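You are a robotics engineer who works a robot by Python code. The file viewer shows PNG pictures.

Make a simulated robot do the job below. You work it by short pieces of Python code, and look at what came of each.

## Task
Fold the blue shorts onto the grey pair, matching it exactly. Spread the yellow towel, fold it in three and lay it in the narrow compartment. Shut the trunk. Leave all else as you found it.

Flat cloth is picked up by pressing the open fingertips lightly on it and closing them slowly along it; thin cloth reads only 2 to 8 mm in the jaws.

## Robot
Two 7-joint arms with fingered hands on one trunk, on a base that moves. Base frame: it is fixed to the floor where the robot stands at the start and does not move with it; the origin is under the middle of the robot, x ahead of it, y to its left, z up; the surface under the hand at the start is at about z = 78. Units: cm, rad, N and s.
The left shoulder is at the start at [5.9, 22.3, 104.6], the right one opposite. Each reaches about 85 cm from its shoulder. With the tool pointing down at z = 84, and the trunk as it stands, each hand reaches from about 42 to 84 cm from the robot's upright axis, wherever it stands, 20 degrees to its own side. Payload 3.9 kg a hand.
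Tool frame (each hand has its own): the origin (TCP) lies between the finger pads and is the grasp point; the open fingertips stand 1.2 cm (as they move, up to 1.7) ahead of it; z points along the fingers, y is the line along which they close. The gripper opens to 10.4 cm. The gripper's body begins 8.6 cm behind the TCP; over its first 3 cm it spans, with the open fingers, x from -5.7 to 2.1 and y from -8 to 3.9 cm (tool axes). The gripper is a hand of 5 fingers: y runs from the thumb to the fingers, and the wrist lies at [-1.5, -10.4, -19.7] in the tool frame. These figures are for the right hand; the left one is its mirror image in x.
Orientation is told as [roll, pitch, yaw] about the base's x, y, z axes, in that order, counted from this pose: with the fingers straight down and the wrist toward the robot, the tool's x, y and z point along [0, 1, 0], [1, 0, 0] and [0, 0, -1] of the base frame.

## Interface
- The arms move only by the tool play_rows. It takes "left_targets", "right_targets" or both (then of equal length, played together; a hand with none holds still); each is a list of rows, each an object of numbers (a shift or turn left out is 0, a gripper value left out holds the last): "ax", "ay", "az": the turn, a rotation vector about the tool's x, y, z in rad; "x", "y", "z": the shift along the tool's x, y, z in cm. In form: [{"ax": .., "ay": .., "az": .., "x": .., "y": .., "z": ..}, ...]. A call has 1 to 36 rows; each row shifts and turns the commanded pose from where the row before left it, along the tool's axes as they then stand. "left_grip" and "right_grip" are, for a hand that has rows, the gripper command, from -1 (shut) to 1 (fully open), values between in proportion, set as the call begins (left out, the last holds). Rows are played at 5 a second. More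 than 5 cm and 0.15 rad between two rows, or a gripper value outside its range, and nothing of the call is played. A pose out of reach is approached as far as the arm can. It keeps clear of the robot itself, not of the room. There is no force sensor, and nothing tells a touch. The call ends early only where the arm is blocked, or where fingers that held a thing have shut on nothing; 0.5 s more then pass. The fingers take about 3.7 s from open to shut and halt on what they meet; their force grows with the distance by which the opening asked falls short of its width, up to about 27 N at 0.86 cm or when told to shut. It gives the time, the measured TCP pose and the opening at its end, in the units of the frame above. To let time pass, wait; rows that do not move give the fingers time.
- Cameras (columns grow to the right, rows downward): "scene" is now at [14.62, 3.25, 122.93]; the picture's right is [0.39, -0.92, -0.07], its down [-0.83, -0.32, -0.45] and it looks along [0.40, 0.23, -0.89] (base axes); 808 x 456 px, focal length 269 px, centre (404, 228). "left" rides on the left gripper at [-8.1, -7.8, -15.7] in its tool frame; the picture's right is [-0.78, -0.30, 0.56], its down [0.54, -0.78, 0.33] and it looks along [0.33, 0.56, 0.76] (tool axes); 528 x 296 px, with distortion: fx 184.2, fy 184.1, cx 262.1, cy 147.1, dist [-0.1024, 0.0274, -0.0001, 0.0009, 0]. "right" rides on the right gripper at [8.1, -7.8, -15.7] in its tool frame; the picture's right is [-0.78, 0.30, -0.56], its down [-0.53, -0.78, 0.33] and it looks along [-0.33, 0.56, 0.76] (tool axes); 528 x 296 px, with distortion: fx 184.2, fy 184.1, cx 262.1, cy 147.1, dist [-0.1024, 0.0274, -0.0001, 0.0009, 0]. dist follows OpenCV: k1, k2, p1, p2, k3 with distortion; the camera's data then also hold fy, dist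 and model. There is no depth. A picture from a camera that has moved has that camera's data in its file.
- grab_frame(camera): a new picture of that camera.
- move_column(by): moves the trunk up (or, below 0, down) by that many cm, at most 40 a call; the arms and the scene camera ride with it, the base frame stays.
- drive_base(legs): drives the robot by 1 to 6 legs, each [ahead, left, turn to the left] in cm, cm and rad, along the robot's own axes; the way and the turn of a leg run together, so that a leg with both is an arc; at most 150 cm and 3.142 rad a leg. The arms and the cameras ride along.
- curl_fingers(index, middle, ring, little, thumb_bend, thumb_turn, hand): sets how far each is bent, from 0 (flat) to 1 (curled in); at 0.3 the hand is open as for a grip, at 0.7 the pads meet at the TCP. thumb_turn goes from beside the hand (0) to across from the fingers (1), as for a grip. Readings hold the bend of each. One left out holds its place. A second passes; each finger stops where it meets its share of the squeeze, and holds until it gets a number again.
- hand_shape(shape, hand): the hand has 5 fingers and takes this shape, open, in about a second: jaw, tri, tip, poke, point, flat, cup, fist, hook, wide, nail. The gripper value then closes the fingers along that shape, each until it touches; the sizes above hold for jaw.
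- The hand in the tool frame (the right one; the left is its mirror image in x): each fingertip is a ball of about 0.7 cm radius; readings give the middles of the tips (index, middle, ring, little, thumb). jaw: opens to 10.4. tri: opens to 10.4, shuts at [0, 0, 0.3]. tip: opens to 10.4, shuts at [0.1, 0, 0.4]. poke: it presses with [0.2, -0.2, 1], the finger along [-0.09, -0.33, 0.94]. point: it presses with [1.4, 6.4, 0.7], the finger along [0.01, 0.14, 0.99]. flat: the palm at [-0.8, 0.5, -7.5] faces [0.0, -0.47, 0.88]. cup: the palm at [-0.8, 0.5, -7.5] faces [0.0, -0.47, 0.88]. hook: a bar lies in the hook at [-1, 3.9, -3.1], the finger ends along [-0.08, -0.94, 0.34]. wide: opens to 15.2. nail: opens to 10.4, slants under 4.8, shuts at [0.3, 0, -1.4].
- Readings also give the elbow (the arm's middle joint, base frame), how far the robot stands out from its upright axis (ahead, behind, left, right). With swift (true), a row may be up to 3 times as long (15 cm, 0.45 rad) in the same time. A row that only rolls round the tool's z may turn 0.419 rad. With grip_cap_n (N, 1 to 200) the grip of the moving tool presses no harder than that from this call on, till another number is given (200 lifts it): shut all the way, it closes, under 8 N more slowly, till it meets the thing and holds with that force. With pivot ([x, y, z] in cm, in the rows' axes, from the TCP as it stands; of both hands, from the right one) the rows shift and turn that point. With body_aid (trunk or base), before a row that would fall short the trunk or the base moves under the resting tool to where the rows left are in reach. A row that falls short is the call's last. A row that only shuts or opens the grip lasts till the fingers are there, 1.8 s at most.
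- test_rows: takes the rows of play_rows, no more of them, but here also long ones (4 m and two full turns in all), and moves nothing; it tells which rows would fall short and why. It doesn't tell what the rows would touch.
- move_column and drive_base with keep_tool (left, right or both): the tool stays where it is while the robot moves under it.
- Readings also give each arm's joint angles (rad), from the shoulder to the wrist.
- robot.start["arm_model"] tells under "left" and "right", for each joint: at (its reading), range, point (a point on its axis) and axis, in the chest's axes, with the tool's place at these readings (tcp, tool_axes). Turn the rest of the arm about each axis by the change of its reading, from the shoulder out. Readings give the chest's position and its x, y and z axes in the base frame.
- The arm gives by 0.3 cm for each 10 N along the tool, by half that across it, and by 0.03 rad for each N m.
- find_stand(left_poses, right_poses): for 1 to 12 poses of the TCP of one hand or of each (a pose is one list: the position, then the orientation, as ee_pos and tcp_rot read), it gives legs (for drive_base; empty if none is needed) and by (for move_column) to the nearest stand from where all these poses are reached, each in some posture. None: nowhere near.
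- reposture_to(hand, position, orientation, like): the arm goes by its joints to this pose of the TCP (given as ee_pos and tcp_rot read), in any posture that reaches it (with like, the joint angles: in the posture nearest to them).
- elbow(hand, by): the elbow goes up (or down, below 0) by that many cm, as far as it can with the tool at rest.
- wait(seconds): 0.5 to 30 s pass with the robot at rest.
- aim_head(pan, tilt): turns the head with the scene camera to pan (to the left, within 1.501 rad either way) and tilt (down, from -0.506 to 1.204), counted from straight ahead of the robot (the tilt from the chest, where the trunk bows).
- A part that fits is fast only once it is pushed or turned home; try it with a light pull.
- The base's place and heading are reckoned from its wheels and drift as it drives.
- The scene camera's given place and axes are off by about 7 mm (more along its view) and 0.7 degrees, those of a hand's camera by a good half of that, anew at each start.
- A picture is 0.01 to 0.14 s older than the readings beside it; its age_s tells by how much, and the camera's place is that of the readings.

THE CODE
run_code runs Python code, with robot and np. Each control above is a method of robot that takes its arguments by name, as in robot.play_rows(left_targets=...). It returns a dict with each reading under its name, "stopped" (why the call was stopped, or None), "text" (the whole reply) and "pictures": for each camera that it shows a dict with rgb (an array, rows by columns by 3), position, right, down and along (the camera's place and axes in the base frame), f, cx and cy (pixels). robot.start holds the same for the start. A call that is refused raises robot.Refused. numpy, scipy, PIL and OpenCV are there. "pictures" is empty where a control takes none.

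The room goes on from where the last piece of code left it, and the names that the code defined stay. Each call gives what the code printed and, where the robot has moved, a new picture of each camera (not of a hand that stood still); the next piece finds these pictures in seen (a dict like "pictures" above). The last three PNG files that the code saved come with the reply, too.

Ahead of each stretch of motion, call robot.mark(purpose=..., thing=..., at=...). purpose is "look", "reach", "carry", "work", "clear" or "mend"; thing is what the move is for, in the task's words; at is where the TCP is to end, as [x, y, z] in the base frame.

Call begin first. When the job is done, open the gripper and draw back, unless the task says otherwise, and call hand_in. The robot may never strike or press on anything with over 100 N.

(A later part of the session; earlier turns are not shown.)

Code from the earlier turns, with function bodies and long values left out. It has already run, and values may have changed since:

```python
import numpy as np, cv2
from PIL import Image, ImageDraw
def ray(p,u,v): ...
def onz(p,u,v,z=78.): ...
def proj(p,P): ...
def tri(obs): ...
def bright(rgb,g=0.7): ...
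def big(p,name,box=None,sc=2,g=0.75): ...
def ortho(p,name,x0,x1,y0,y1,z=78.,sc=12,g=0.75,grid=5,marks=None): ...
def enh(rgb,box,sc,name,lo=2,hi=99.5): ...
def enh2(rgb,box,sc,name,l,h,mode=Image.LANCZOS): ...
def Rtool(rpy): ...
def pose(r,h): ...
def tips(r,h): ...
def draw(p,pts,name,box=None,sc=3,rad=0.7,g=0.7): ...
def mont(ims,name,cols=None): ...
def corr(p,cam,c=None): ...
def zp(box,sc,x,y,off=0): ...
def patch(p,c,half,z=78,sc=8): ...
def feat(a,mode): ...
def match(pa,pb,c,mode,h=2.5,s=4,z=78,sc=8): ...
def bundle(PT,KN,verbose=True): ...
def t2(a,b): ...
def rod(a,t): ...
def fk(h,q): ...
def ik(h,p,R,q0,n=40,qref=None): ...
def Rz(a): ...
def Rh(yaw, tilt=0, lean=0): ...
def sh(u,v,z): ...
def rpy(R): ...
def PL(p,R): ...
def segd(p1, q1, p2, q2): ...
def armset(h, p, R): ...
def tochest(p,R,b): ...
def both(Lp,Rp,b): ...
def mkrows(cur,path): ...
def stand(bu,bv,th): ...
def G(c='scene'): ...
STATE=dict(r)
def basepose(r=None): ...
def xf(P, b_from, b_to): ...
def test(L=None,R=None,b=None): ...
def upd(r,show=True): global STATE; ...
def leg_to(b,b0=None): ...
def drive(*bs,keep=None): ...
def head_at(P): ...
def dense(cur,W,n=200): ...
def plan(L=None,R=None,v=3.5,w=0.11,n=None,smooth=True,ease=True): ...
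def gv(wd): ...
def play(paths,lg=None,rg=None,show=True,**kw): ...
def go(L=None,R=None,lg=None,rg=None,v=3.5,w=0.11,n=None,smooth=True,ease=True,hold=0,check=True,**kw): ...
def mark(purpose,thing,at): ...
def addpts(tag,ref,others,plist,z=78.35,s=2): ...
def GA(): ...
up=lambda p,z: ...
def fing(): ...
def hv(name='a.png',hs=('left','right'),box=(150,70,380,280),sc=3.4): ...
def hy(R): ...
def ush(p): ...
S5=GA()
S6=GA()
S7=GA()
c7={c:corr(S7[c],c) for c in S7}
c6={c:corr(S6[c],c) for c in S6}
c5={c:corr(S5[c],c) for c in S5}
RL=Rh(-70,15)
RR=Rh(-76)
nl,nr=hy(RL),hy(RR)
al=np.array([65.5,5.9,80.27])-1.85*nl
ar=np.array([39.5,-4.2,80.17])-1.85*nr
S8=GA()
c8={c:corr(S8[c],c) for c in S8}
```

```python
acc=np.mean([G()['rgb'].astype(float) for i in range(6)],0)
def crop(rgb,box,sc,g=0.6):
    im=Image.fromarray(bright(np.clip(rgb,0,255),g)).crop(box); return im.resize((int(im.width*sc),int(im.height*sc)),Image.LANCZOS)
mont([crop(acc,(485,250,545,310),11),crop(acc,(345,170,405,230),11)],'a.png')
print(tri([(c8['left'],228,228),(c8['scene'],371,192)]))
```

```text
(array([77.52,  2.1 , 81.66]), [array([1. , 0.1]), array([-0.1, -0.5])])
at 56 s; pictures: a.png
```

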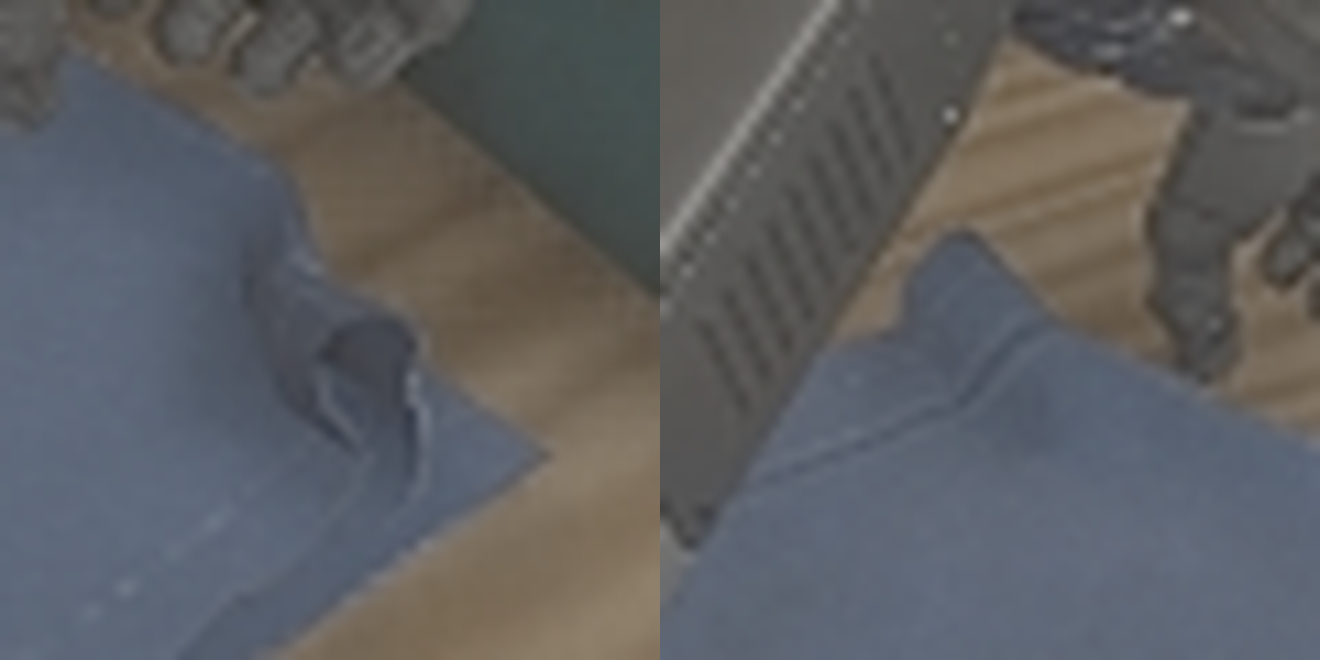

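```python
RL=Rh(-72,29);RR=Rh(-86)
nl=np.array([0.08,-1,0]);nr=np.array([-0.03,-1,0])
al=np.array([75.2,8.0,80.35]); ar=np.array([34.5,-7.3,80.2])
mark('mend','blue shorts',al+8.5*nl)
r=go(L=[(up(al,3.8)+3*nl,RL),(up(al,1.2),RL),(al+0.7*nl,RL)],R=[(up(ar,3.5)+nr+[1.5,0,0],RR),(up(ar,1.2),RR),(ar+.5*nr,RR)],v=2.2,show=False)
r=go(L=[(al+8.3*nl,RL),(up(al+8.3*nl,4),RL)],R=[(ar+7.2*nr,RR),(up(ar+6.5*nr,4),RR)],v=1.0)
S8=GA();c8={c:corr(S8[c],c) for c in S8}
ortho(c8['scene'],'a.png',20,85,-25,30,78.8,14)
hv('b.png',box=(60,0,468,296),sc=2)
```

```text
t 61.8 stopped None base [-1.39, 28.54, -0.544]
  left [75.85, -0.32, 84.35] [ 29.1   0.  -71.9] w 2.29 elbow [42.7, 27.9, 98.3]
  right [34.3, -13.86, 84.24] [  0.2   0.  -85.8] w 2.29 elbow [8.7, -19.8, 115.1]
   left joints allow a turn about the tool's z of [0.0, -1.222]
   right joints allow a turn about the tool's z of [4.363, -1.745]
   err left [-0.01 -0.02  0.  ] [ 0.  -0.1  0.1]
   err right [-0.01 -0.06  0.04] [ 0.  -0.2  0.2]
at 62 s; pictures: scene, right, left, a.png, b.png
```

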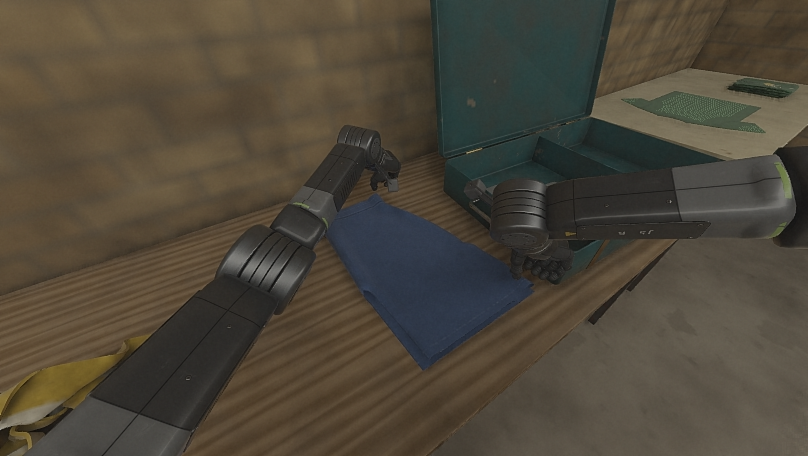

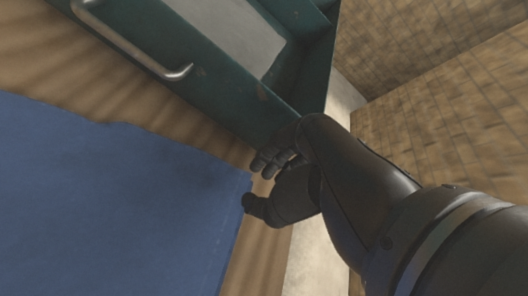

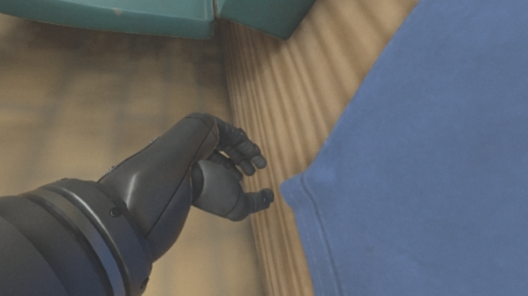

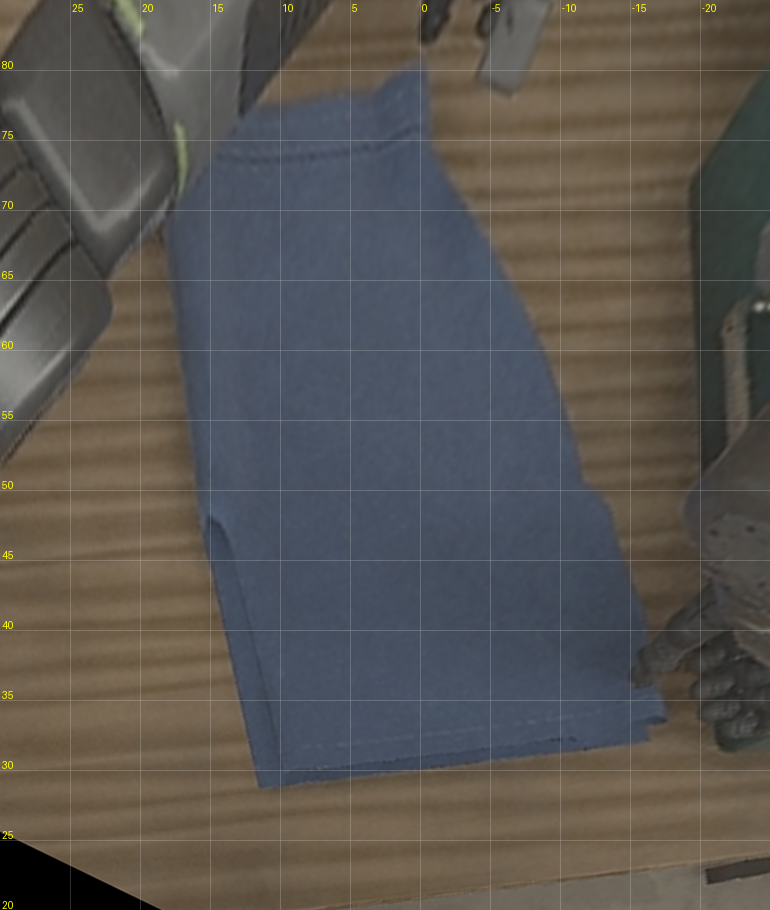

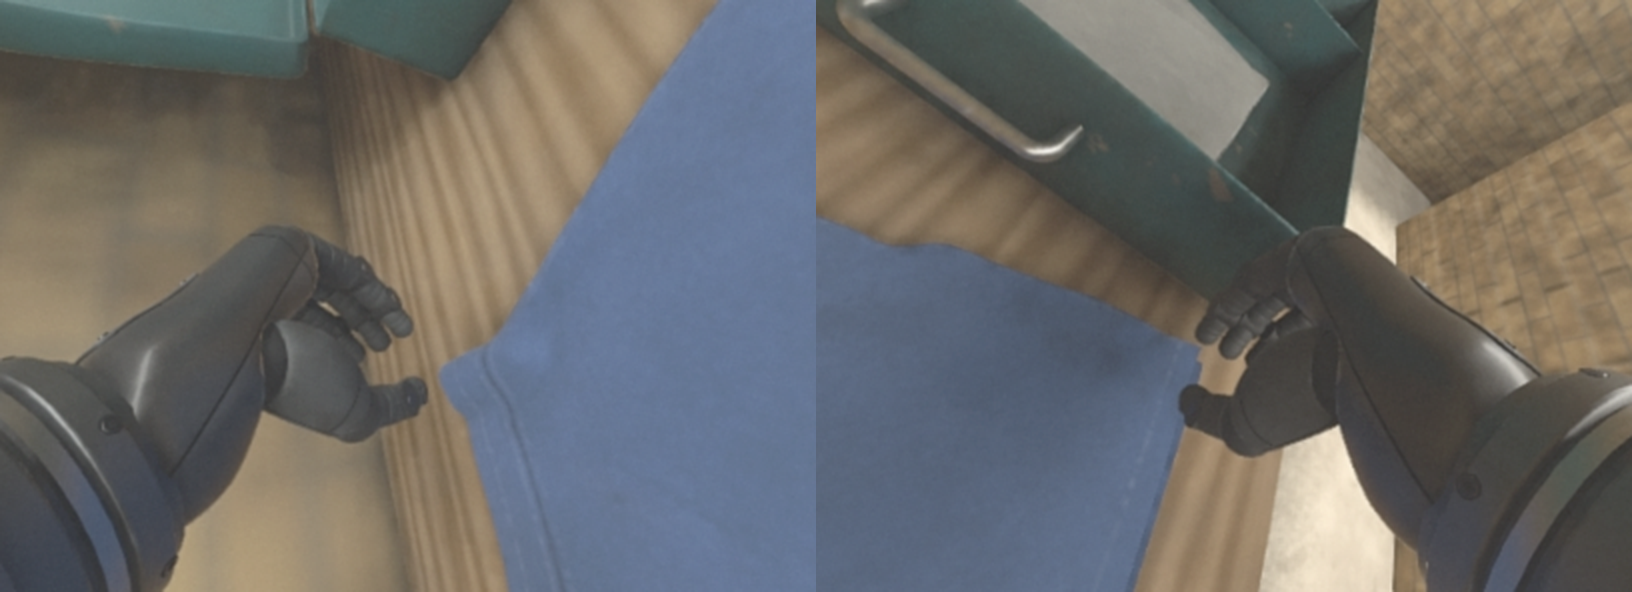

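```python
def chest(r=None):
    r=r or STATE; return np.array(r['chest position']),np.array(r['chest axes']).T
def simarm(h,path,q=None,ch=None):
    pc,Rc=ch or chest(); q=np.array(STATE[h+'_joint angles'] if q is None else q); out=[]
    for p,R in path:
        q,e=ik(h,Rc.T@(p-pc),Rc.T@R,q,n=25); out.append((q.copy(),Rc@fk(h,q)[2][3]+pc,e))
    return out
b=basepose()
def rel(x,y,z,b=None):
    b=basepose() if b is None else b
    return Rz(b[2])@np.array([x,y,z])+[b[0],b[1],0]
hd=np.degrees(b[2])
P=plan(L=[(rel(50,12,94),Rh(hd))],R=[(rel(50,-12,94),Rh(hd))])
print(STATE['left_joint angles'],STATE['right_joint angles'])
for h in P:
    o=simarm(h,P[h]); print(h,[round(x[1][2],1) for x in o],o[-1][0],o[-1][1])
mont([ortho(c5['scene'],None,30,75,-62,-18,79.3,16),ortho(c5['right'],None,30,75,-62,-18,79.3,16,g=1)],'a.png')
```

```text
[1.496, 0.03, -0.564, 0.524, 0.466, -0.972, -0.613] [2.133, 0.492, -2.077, 1.864, -1.833, 1.59, -0.855]
left [np.float64(96.9), np.float64(94.7), np.float64(92.6), np.float64(91.2), np.float64(90.0), np.float64(89.0), np.float64(88.2), np.float64(87.5), np.float64(92.5), np.float64(96.2), np.float64(96.1), np.float64(97.2)] [ 1.43  0.56 -0.88  2.07  0.88 -1.94  1.09] [47.28 43.79 97.21]
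right [np.float64(115.1), np.float64(115.5), np.float64(116.1), np.float64(116.6), np.float64(117.0), np.float64(117.4), np.float64(117.7), np.float64(118.0), np.float64(118.2), np.float64(118.4), np.float64(118.4), np.float64(118.5)] [ 2.32  0.68 -1.93  2.06 -1.83  1.24 -1.7 ] [  1.82 -21.84 118.47]
at 62 s; pictures: a.png
```

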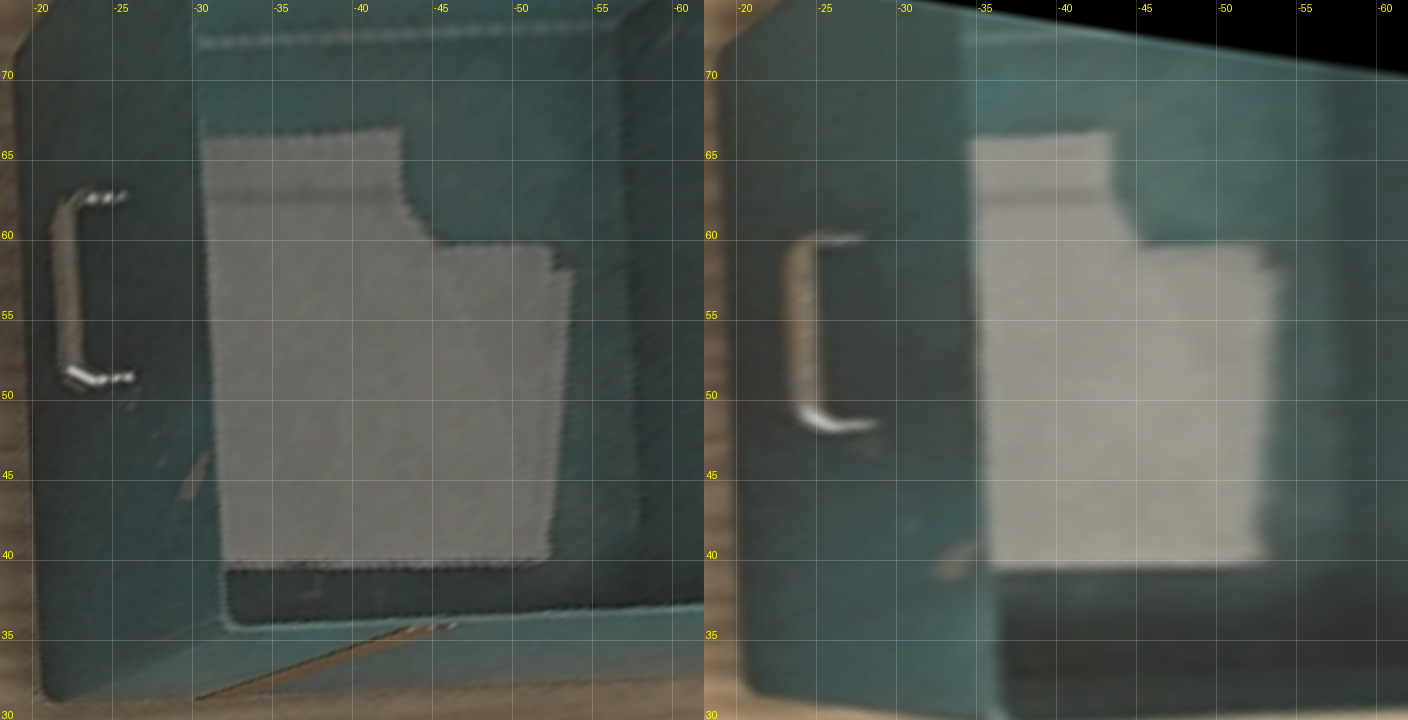

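```python
HIST=[]
Lw=[(np.array([72,0.5,95]),Rh(-62,22)),(rel(51,12,97),Rh(hd))]
Rw=[(np.array([34.8,-11.5,91]),Rh(-72)),(rel(51,-12,97),Rh(hd))]
P=plan(L=Lw,R=Rw)
for h in P:
    o=simarm(h,P[h]); print(h,[round(float(x[1][2]),1) for x in o],o[-1][0],o[-1][1])
mark('reach','blue shorts',sh(20.6,-5,85))
r=go(L=Lw,R=Rw,lg=6.2,rg=6.2)
print(STATE['left_joint angles'],STATE['right_joint angles'])
```

```text
left [99.0, 100.3, 101.6, 102.0, 100.8, 99.3, 97.6, 95.9, 94.1, 98.6, 97.5, 99.8, 99.5] [ 1.52  0.54 -0.88  2.    0.93 -1.95  1.07] [47.71 42.93 99.54]
right [115.3, 116.3, 117.4, 118.2, 118.7, 119.0, 119.3, 119.5, 119.5, 119.5, 119.2, 119.0, 118.9] [ 2.33  0.67 -1.87  1.99 -1.76  1.29 -1.79] [  1.79 -21.66 118.85]
t 65.1 stopped None base [-1.39, 28.53, -0.544]
  left [48.4, 12.5, 96.96] [  0.2   0.2 -31. ] w 6.06 elbow [47.3, 41.8, 98.0]
  right [36.01, -8.07, 97.0] [  0.2   0.1 -31.3] w 6.13 elbow [1.5, -21.5, 118.9]
   left joints allow a turn about the tool's z of [3.665, -2.443]
   right joints allow a turn about the tool's z of [5.411, -0.873]
   err left [-0.06  0.09 -0.04] [0.2 0.1 0.2]
   err right [-0.03  0.05  0.  ] [ 0.3 -0.  -0.1]
[1.473, 0.49, -0.806, 1.998, 0.88, -2.018, 1.03] [2.332, 0.679, -1.866, 1.997, -1.754, 1.288, -1.791]
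at 65 s; pictures: scene, right, left
```

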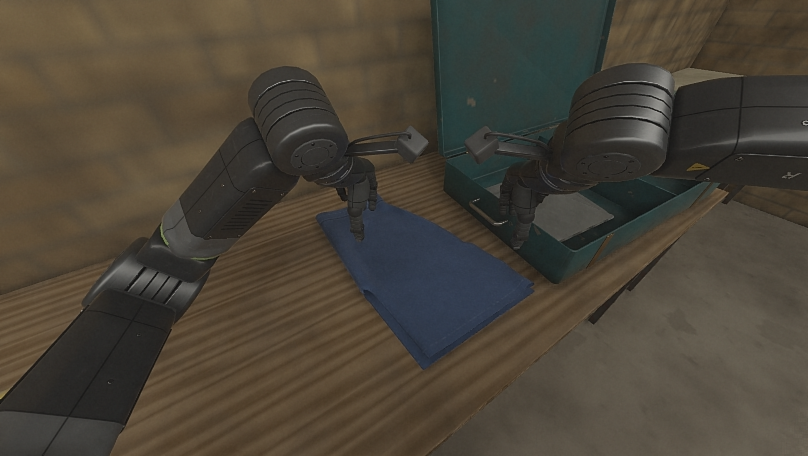

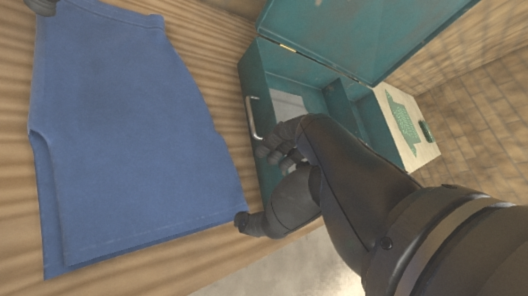

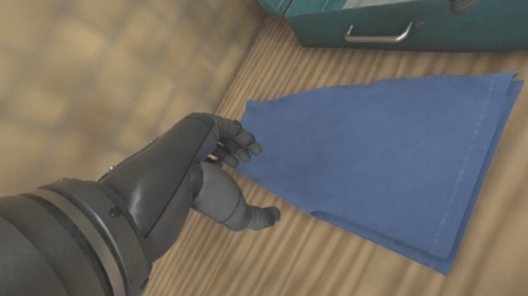

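```python
r=upd(robot.elbow(hand='left',by=20))
print(STATE['left_joint angles'])
B2=stand(-29.5,-16.3,0)
r=drive(B2)
head_at([50,-8,78])
S9=GA();c9={c:corr(S9[c],c) for c in S9}
mont([ortho(c9['scene'],None,20,85,-25,30,78.8,14),ortho(c9['left'],None,20,85,-25,30,78.8,14,g=1)],'a.png')
```

```text
t 67.1 stopped None base [-1.39, 28.54, -0.544]
  left [48.38, 12.41, 96.99] [  0.1   0.3 -31.1] w 6.06 elbow [44.9, 49.0, 118.1]
  right [36.04, -8.14, 96.98] [  0.1   0.1 -31.3] w 6.13 elbow [1.5, -21.4, 119.0]
[2.292, 0.679, -1.819, 1.993, 1.37, -1.326, 1.351]
t 69.8 stopped None base [1.07, -4.47, 0.106]
  left [50.58, 13.26, 97.01] [0.1 0.2 6.4] w 6.06 elbow [25.5, 40.3, 118.1]
  right [53.24, -10.6, 97.0] [0.2 0.1 6.1] w 6.13 elbow [33.9, -42.1, 119.0]
at 71 s; pictures: scene, right, left, a.png
```

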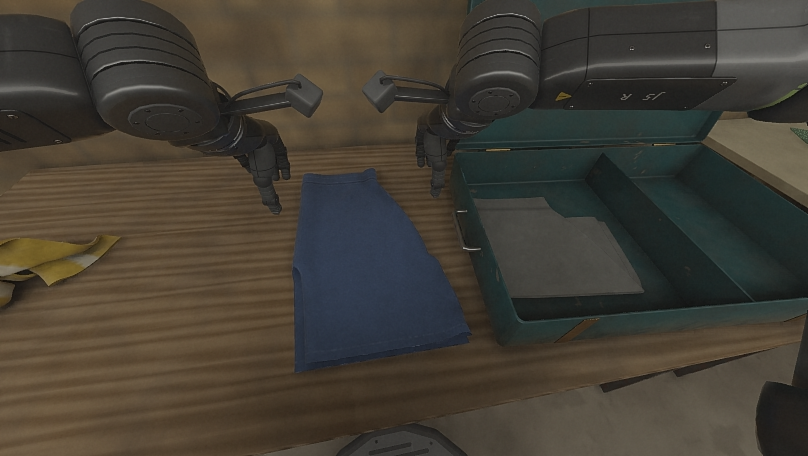

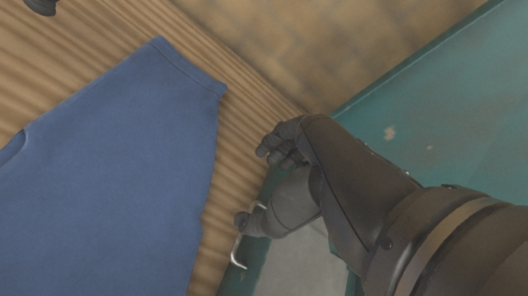

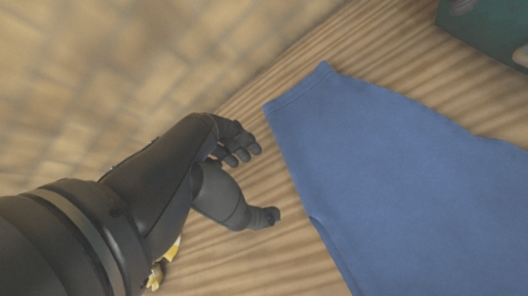

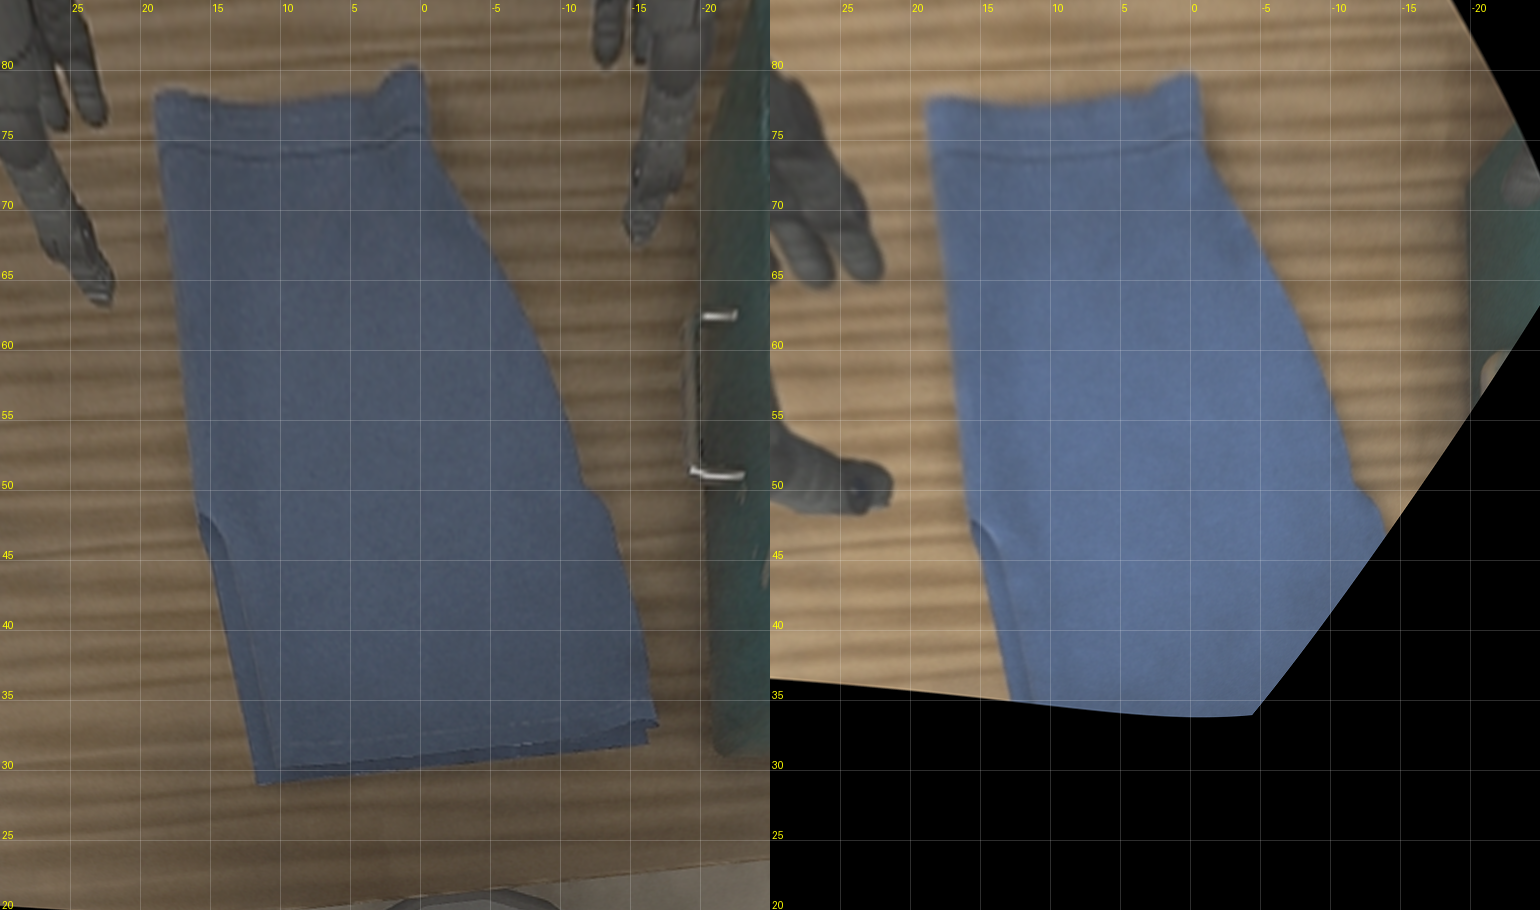

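```python
SO=np.array([28.65,15.1,0]);SA=np.radians(6.1);A6=6.1
RL=Rh(A6,-7,-1.5);RR=Rh(A6,0,-0.5)
pl=sh(20.6,-6.0,79.55);pr=sh(20.6,-26.3,79.45)
Lw=[(up(pl,5),RL),(up(pl,1.2),RL)];Rw=[(up(pr,5),RR),(up(pr,1.2),RR)]
P=plan(L=Lw,R=Rw)
for h in P:
    o=simarm(h,P[h]); print(h,[round(float(x[1][2]),1) for x in o],o[-1][0],o[-1][1])
mark('reach','blue shorts',pl)
r=go(L=Lw,R=Rw,v=3)
r=go(L=[(pl,RL)],R=[(pr,RR)],n=3,hold=1)
fing();hv()
```

```text
left [117.6, 116.5, 115.0, 113.2, 111.3, 110.0, 109.4] [ 1.95  0.7  -1.98  2.12  0.84 -1.11  1.72] [ 28.37  40.92 109.41]
right [118.6, 117.8, 116.7, 115.3, 113.7, 112.4, 111.8] [ 2.04  0.59 -2.06  2.08 -2.22  1.17 -1.43] [ 38.46 -39.35 111.79]
t 73.2 stopped None base [1.07, -4.47, 0.106]
  left [49.74, 11.37, 80.77] [-7.2 -1.7  6.2] w 6.06 elbow [28.2, 41.1, 109.4]
  right [51.85, -8.8, 80.69] [ 0.  -0.3  6.1] w 6.13 elbow [38.3, -39.5, 111.6]
   left joints allow a turn about the tool's z of [0.698, -1.745]
   right joints allow a turn about the tool's z of [5.061, -0.873]
   err left [-0.03  0.05  0.02] [-0.2 -0.3 -0.1]
   err right [-0.08  0.06  0.04] [-0.   0.2 -0. ]
t 74.1 stopped None base [1.07, -4.47, 0.106]
  left [49.8, 11.36, 79.65] [-7.2 -1.8  6.2] w 6.08 elbow [28.5, 41.0, 108.6]
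  right [51.89, -8.83, 79.55] [ 0.  -0.3  6.1] w 6.13 elbow [38.5, -39.3, 110.9]
   left joints allow a turn about the tool's z of [0.873, -1.745]
   right joints allow a turn about the tool's z of [5.061, -0.873]
   err left [0.03 0.04 0.1 ] [-0.2 -0.3 -0.1]
   err right [-0.04  0.03  0.1 ] [-0.   0.2 -0. ]
left [0.47, 0.46, 0.46, 0.46, 0.47, 1.0] 
 [[53.52 11.11 79.46]
 [53.48 12.72 79.24]
 [53.29 14.5  79.4 ]
 [45.91 10.97 79.22]]
right [0.46, 0.46, 0.46, 0.45, 0.47, 1.0] 
 [[ 55.61  -7.82  79.2 ]
 [ 55.88  -9.5   79.18]
 [ 56.02 -11.09  79.48]
 [ 48.08  -9.23  79.2 ]]
at 74 s; pictures: scene, right, left, a.png
```

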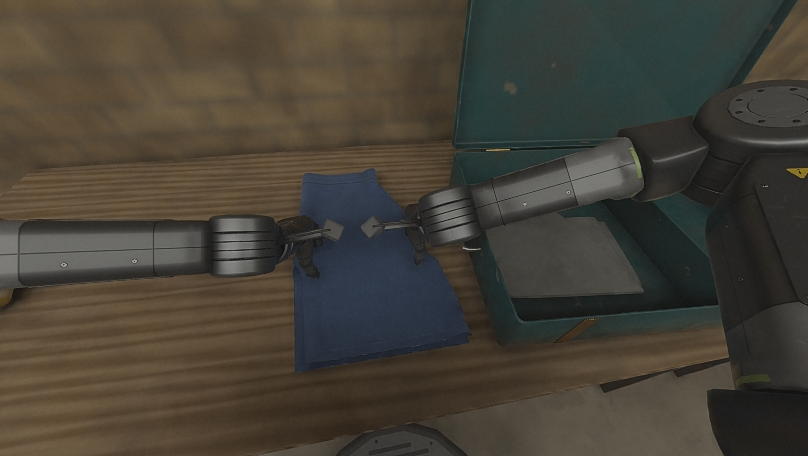

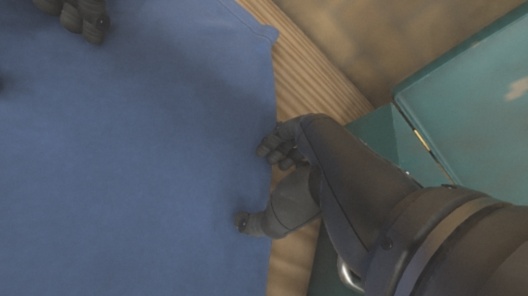

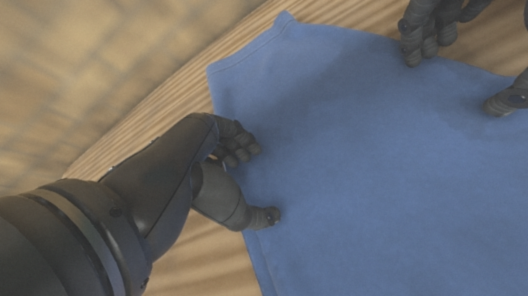

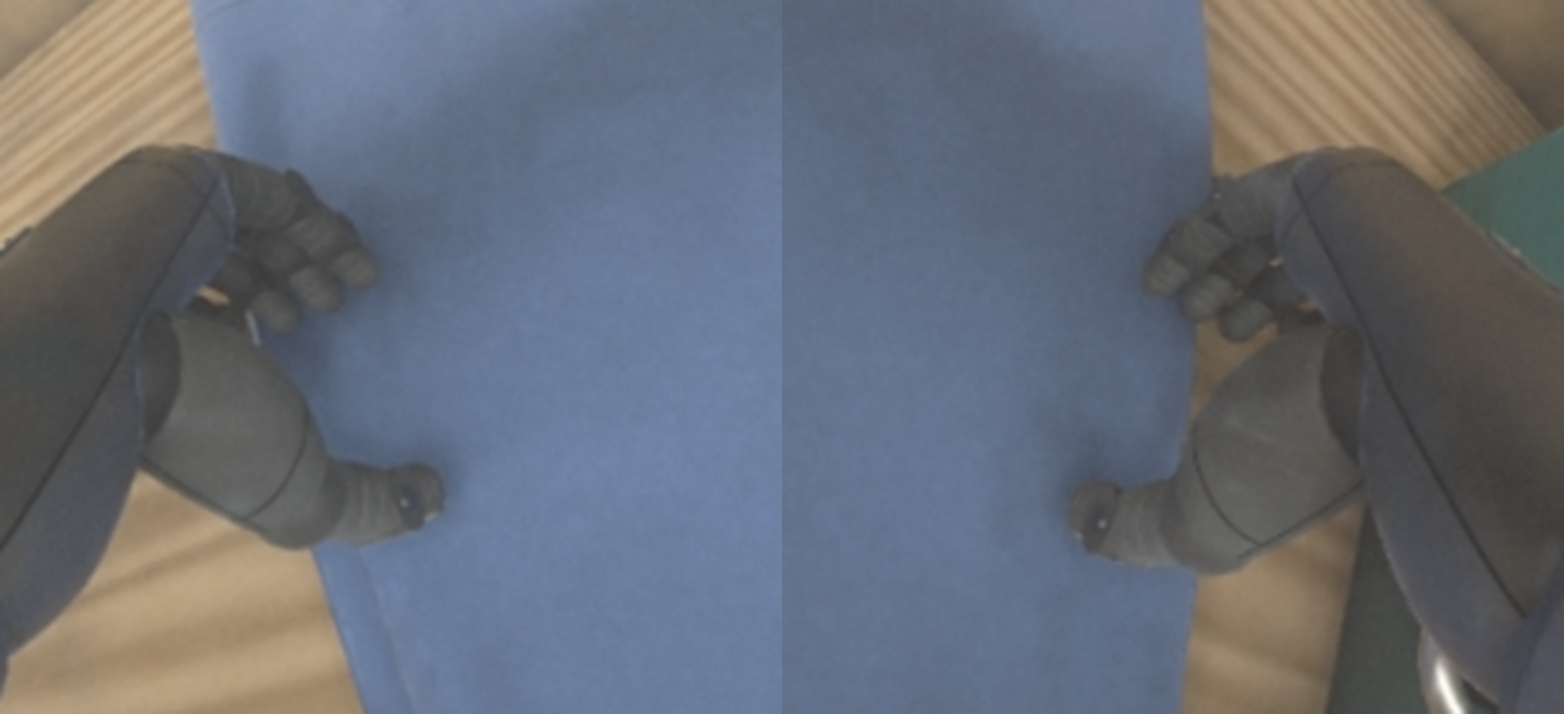

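```python
pl=up(pl,-.22);pr=up(pr,-.22)
mark('work','blue shorts',pl)
r=go(L=[(pl,RL)],R=[(pr,RR)],n=1)
r=play({'left':[(pl,RL)]*12,'right':[(pr,RR)]*12},lg=0,rg=0)
fing();hv()
S10=GA();ortho(corr(S10['scene'],'scene'),'b.png',20,85,-25,30,78.8,14)
```

```text
t 74.7 stopped None base [1.07, -4.47, 0.106]
  left [49.8, 11.37, 79.6] [-7.2 -1.7  6.2] w 6.13 elbow [28.5, 41.0, 108.6]
  right [51.89, -8.82, 79.47] [ 0.  -0.3  6.1] w 6.15 elbow [38.6, -39.3, 110.8]
   left joints allow a turn about the tool's z of [0.873, -1.745]
   right joints allow a turn about the tool's z of [5.061, -0.873]
   err left [0.03 0.05 0.27] [-0.2 -0.3 -0.1]
   err right [-0.04  0.04  0.24] [-0.   0.2 -0. ]
t 80.1 stopped None base [1.07, -4.47, 0.106]
  left [49.8, 11.33, 79.8] [-7.2 -2.   6.1] w 0.0 elbow [28.5, 41.0, 108.6]
  right [51.89, -8.71, 79.62] [ 0.1 -0.5  6.1] w 0.0 elbow [38.6, -39.2, 110.9]
   left joints allow a turn about the tool's z of [0.873, -1.745]
   right joints allow a turn about the tool's z of [5.061, -0.873]
   err left [0.03 0.01 0.47] [-0.2 -0.5 -0.2]
   err right [-0.04  0.15  0.39] [ 0.1 -0.  -0. ]
left [0.7, 0.71, 0.71, 0.72, 0.66, 1.0] 
 [[50.2  10.69 79.49]
 [50.09 12.2  79.4 ]
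 [49.59 14.16 79.38]
 [48.53 11.09 79.46]]
right [0.7, 0.71, 0.72, 0.72, 0.63, 1.0] 
 [[ 52.06  -8.02  79.15]
 [ 52.19 -10.02  79.23]
 [ 52.1  -11.38  79.54]
 [ 50.27  -9.01  79.34]]
at 80 s; pictures: scene, right, left, a.png, b.png
```

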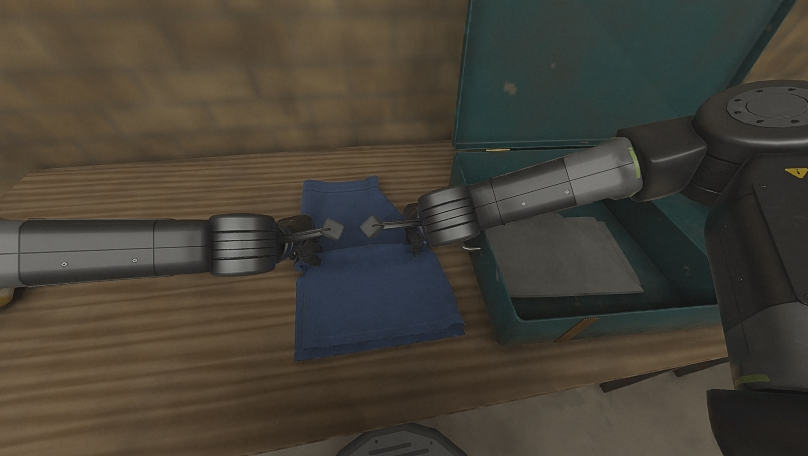

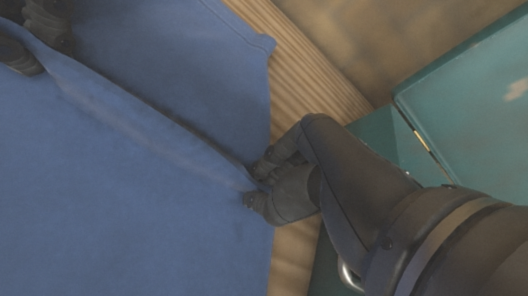

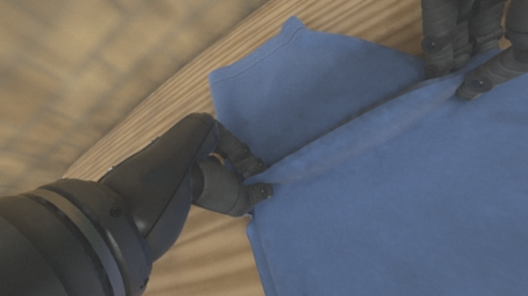

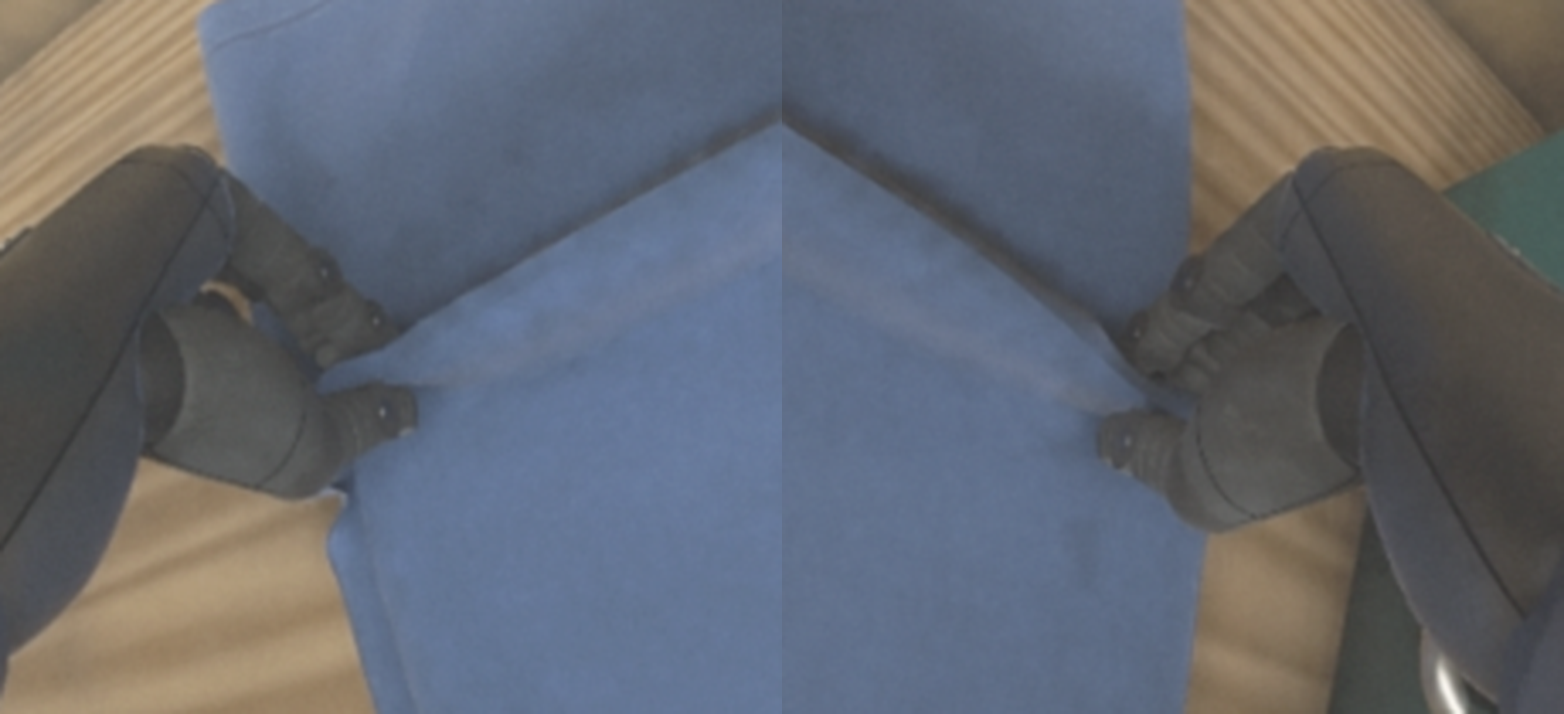

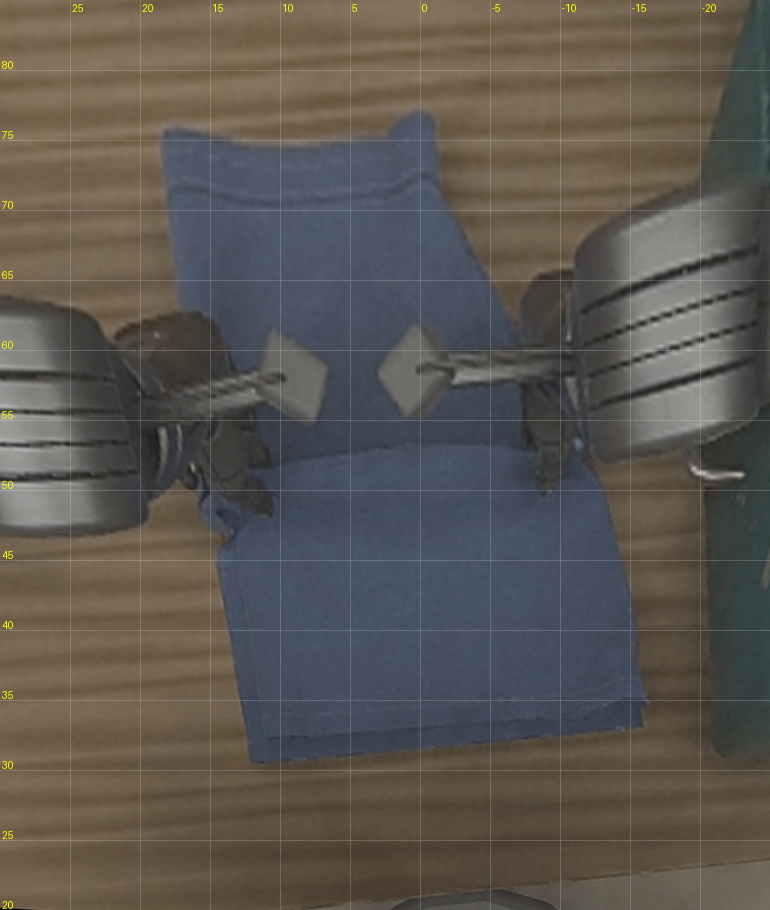

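```python
mark('carry','blue shorts',up(pl,10))
r=go(L=[(up(pl,10),RL)],R=[(up(pr,10),RR)],v=1.4)
fing();hv('a.png',box=(60,0,468,296),sc=2)
S10=GA();big(S10['scene'],'b.png',(230,130,530,380),4,0.65)
```

```text
t 82.6 stopped None base [1.07, -4.47, 0.106]
  left [49.73, 11.37, 89.32] [-7.2 -1.8  6.2] w 0.0 elbow [26.4, 41.5, 113.9]
  right [51.92, -8.82, 89.23] [ 0.  -0.3  6.1] w 0.0 elbow [36.3, -40.5, 116.2]
   left joints allow a turn about the tool's z of [4.014, -2.269]
   right joints allow a turn about the tool's z of [5.236, -0.873]
   err left [-0.04  0.05 -0.01] [-0.2 -0.3 -0.1]
   err right [-0.01  0.04  0.  ] [-0.   0.2  0. ]
left [0.69, 0.71, 0.72, 0.72, 0.66, 1.0] 
 [[50.04 10.61 89.02]
 [49.9  12.13 88.72]
 [49.49 13.97 89.03]
 [48.5  11.   88.98]]
right [0.7, 0.71, 0.72, 0.72, 0.63, 1.0] 
 [[ 52.09  -8.13  88.76]
 [ 52.29 -10.11  88.65]
 [ 52.14 -11.49  89.16]
 [ 50.29  -9.13  88.96]]
at 83 s; pictures: scene, right, left, a.png, b.png
```

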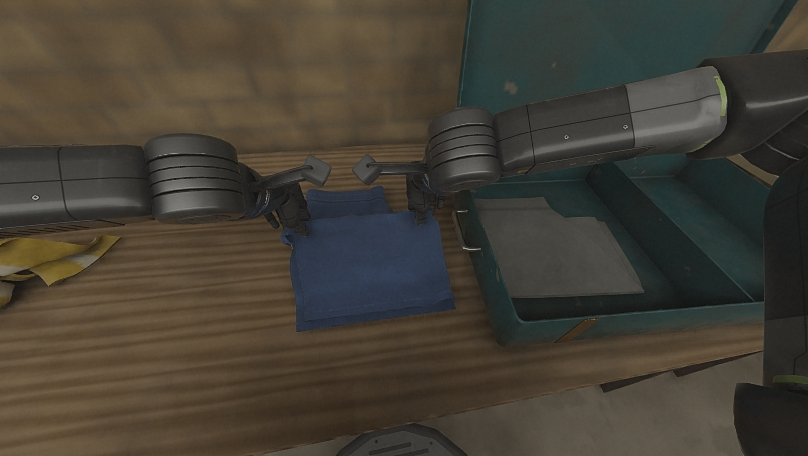

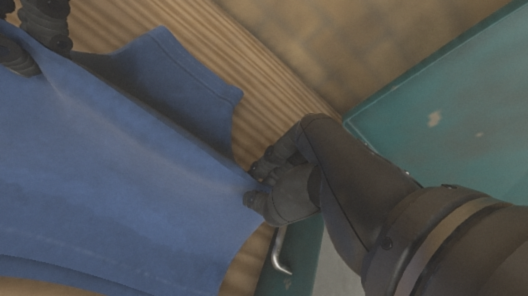

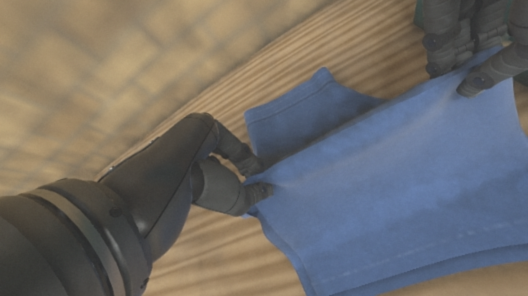

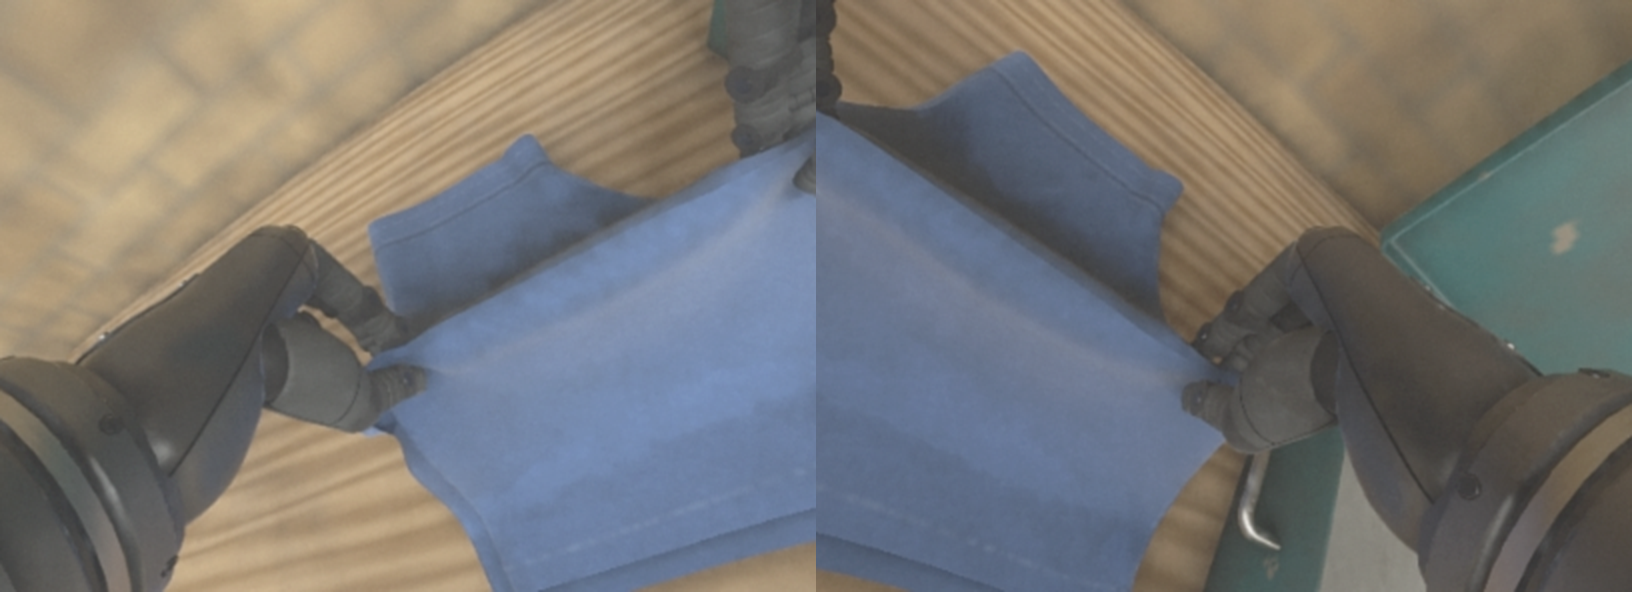

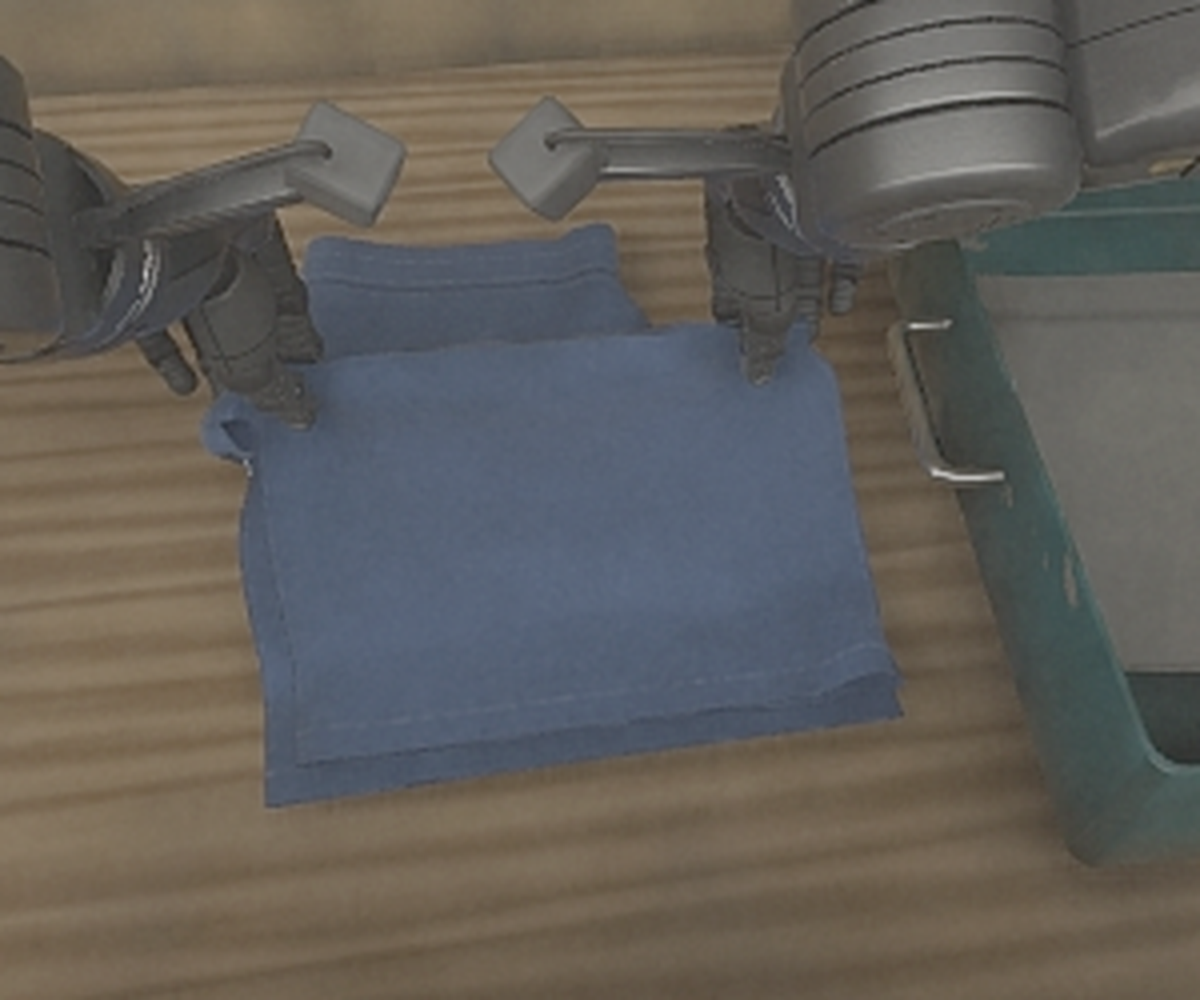

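```python
Lw=[(up(pl,38.5),Rh(A6,-3,-1.5))];Rw=[(up(pr,38.5),Rh(A6,5,-0.5))]
P=plan(L=Lw,R=Rw,v=2.5)
for h in P:
    o=simarm(h,P[h]); print(h,o[-1])
mark('carry','blue shorts',[53,-28.5,118])
r=go(L=Lw,R=Rw,v=2.2)
S11=GA();big(S11['scene'],'b.png',None,2,0.65)
```

```text
left (array([ 2.56,  0.55, -1.62,  1.57,  1.71, -1.56,  1.06]), array([ 23.04,  35.99, 125.7 ]), np.float64(2.185001745049893e-06))
right (array([ 2.57,  0.55, -1.65,  1.57, -1.39,  1.53, -2.08]), array([ 30.78, -39.04, 125.75]), np.float64(2.1394090399271005e-06))
t 86.5 stopped None base [1.07, -4.47, 0.106]
  left [49.74, 11.34, 117.79] [-3.3 -1.7  6.1] w 0.0 elbow [23.1, 36.3, 125.5]
  right [51.87, -8.81, 117.78] [ 4.6 -0.6  6. ] w 0.0 elbow [30.7, -38.9, 125.8]
   left joints allow a turn about the tool's z of [2.094, -1.571]
   right joints allow a turn about the tool's z of [1.571, -0.873]
   err left [-0.03  0.02 -0.04] [-0.3 -0.3 -0.1]
   err right [-0.06  0.05  0.05] [-0.4 -0.2 -0. ]
at 87 s; pictures: scene, right, left, b.png
```

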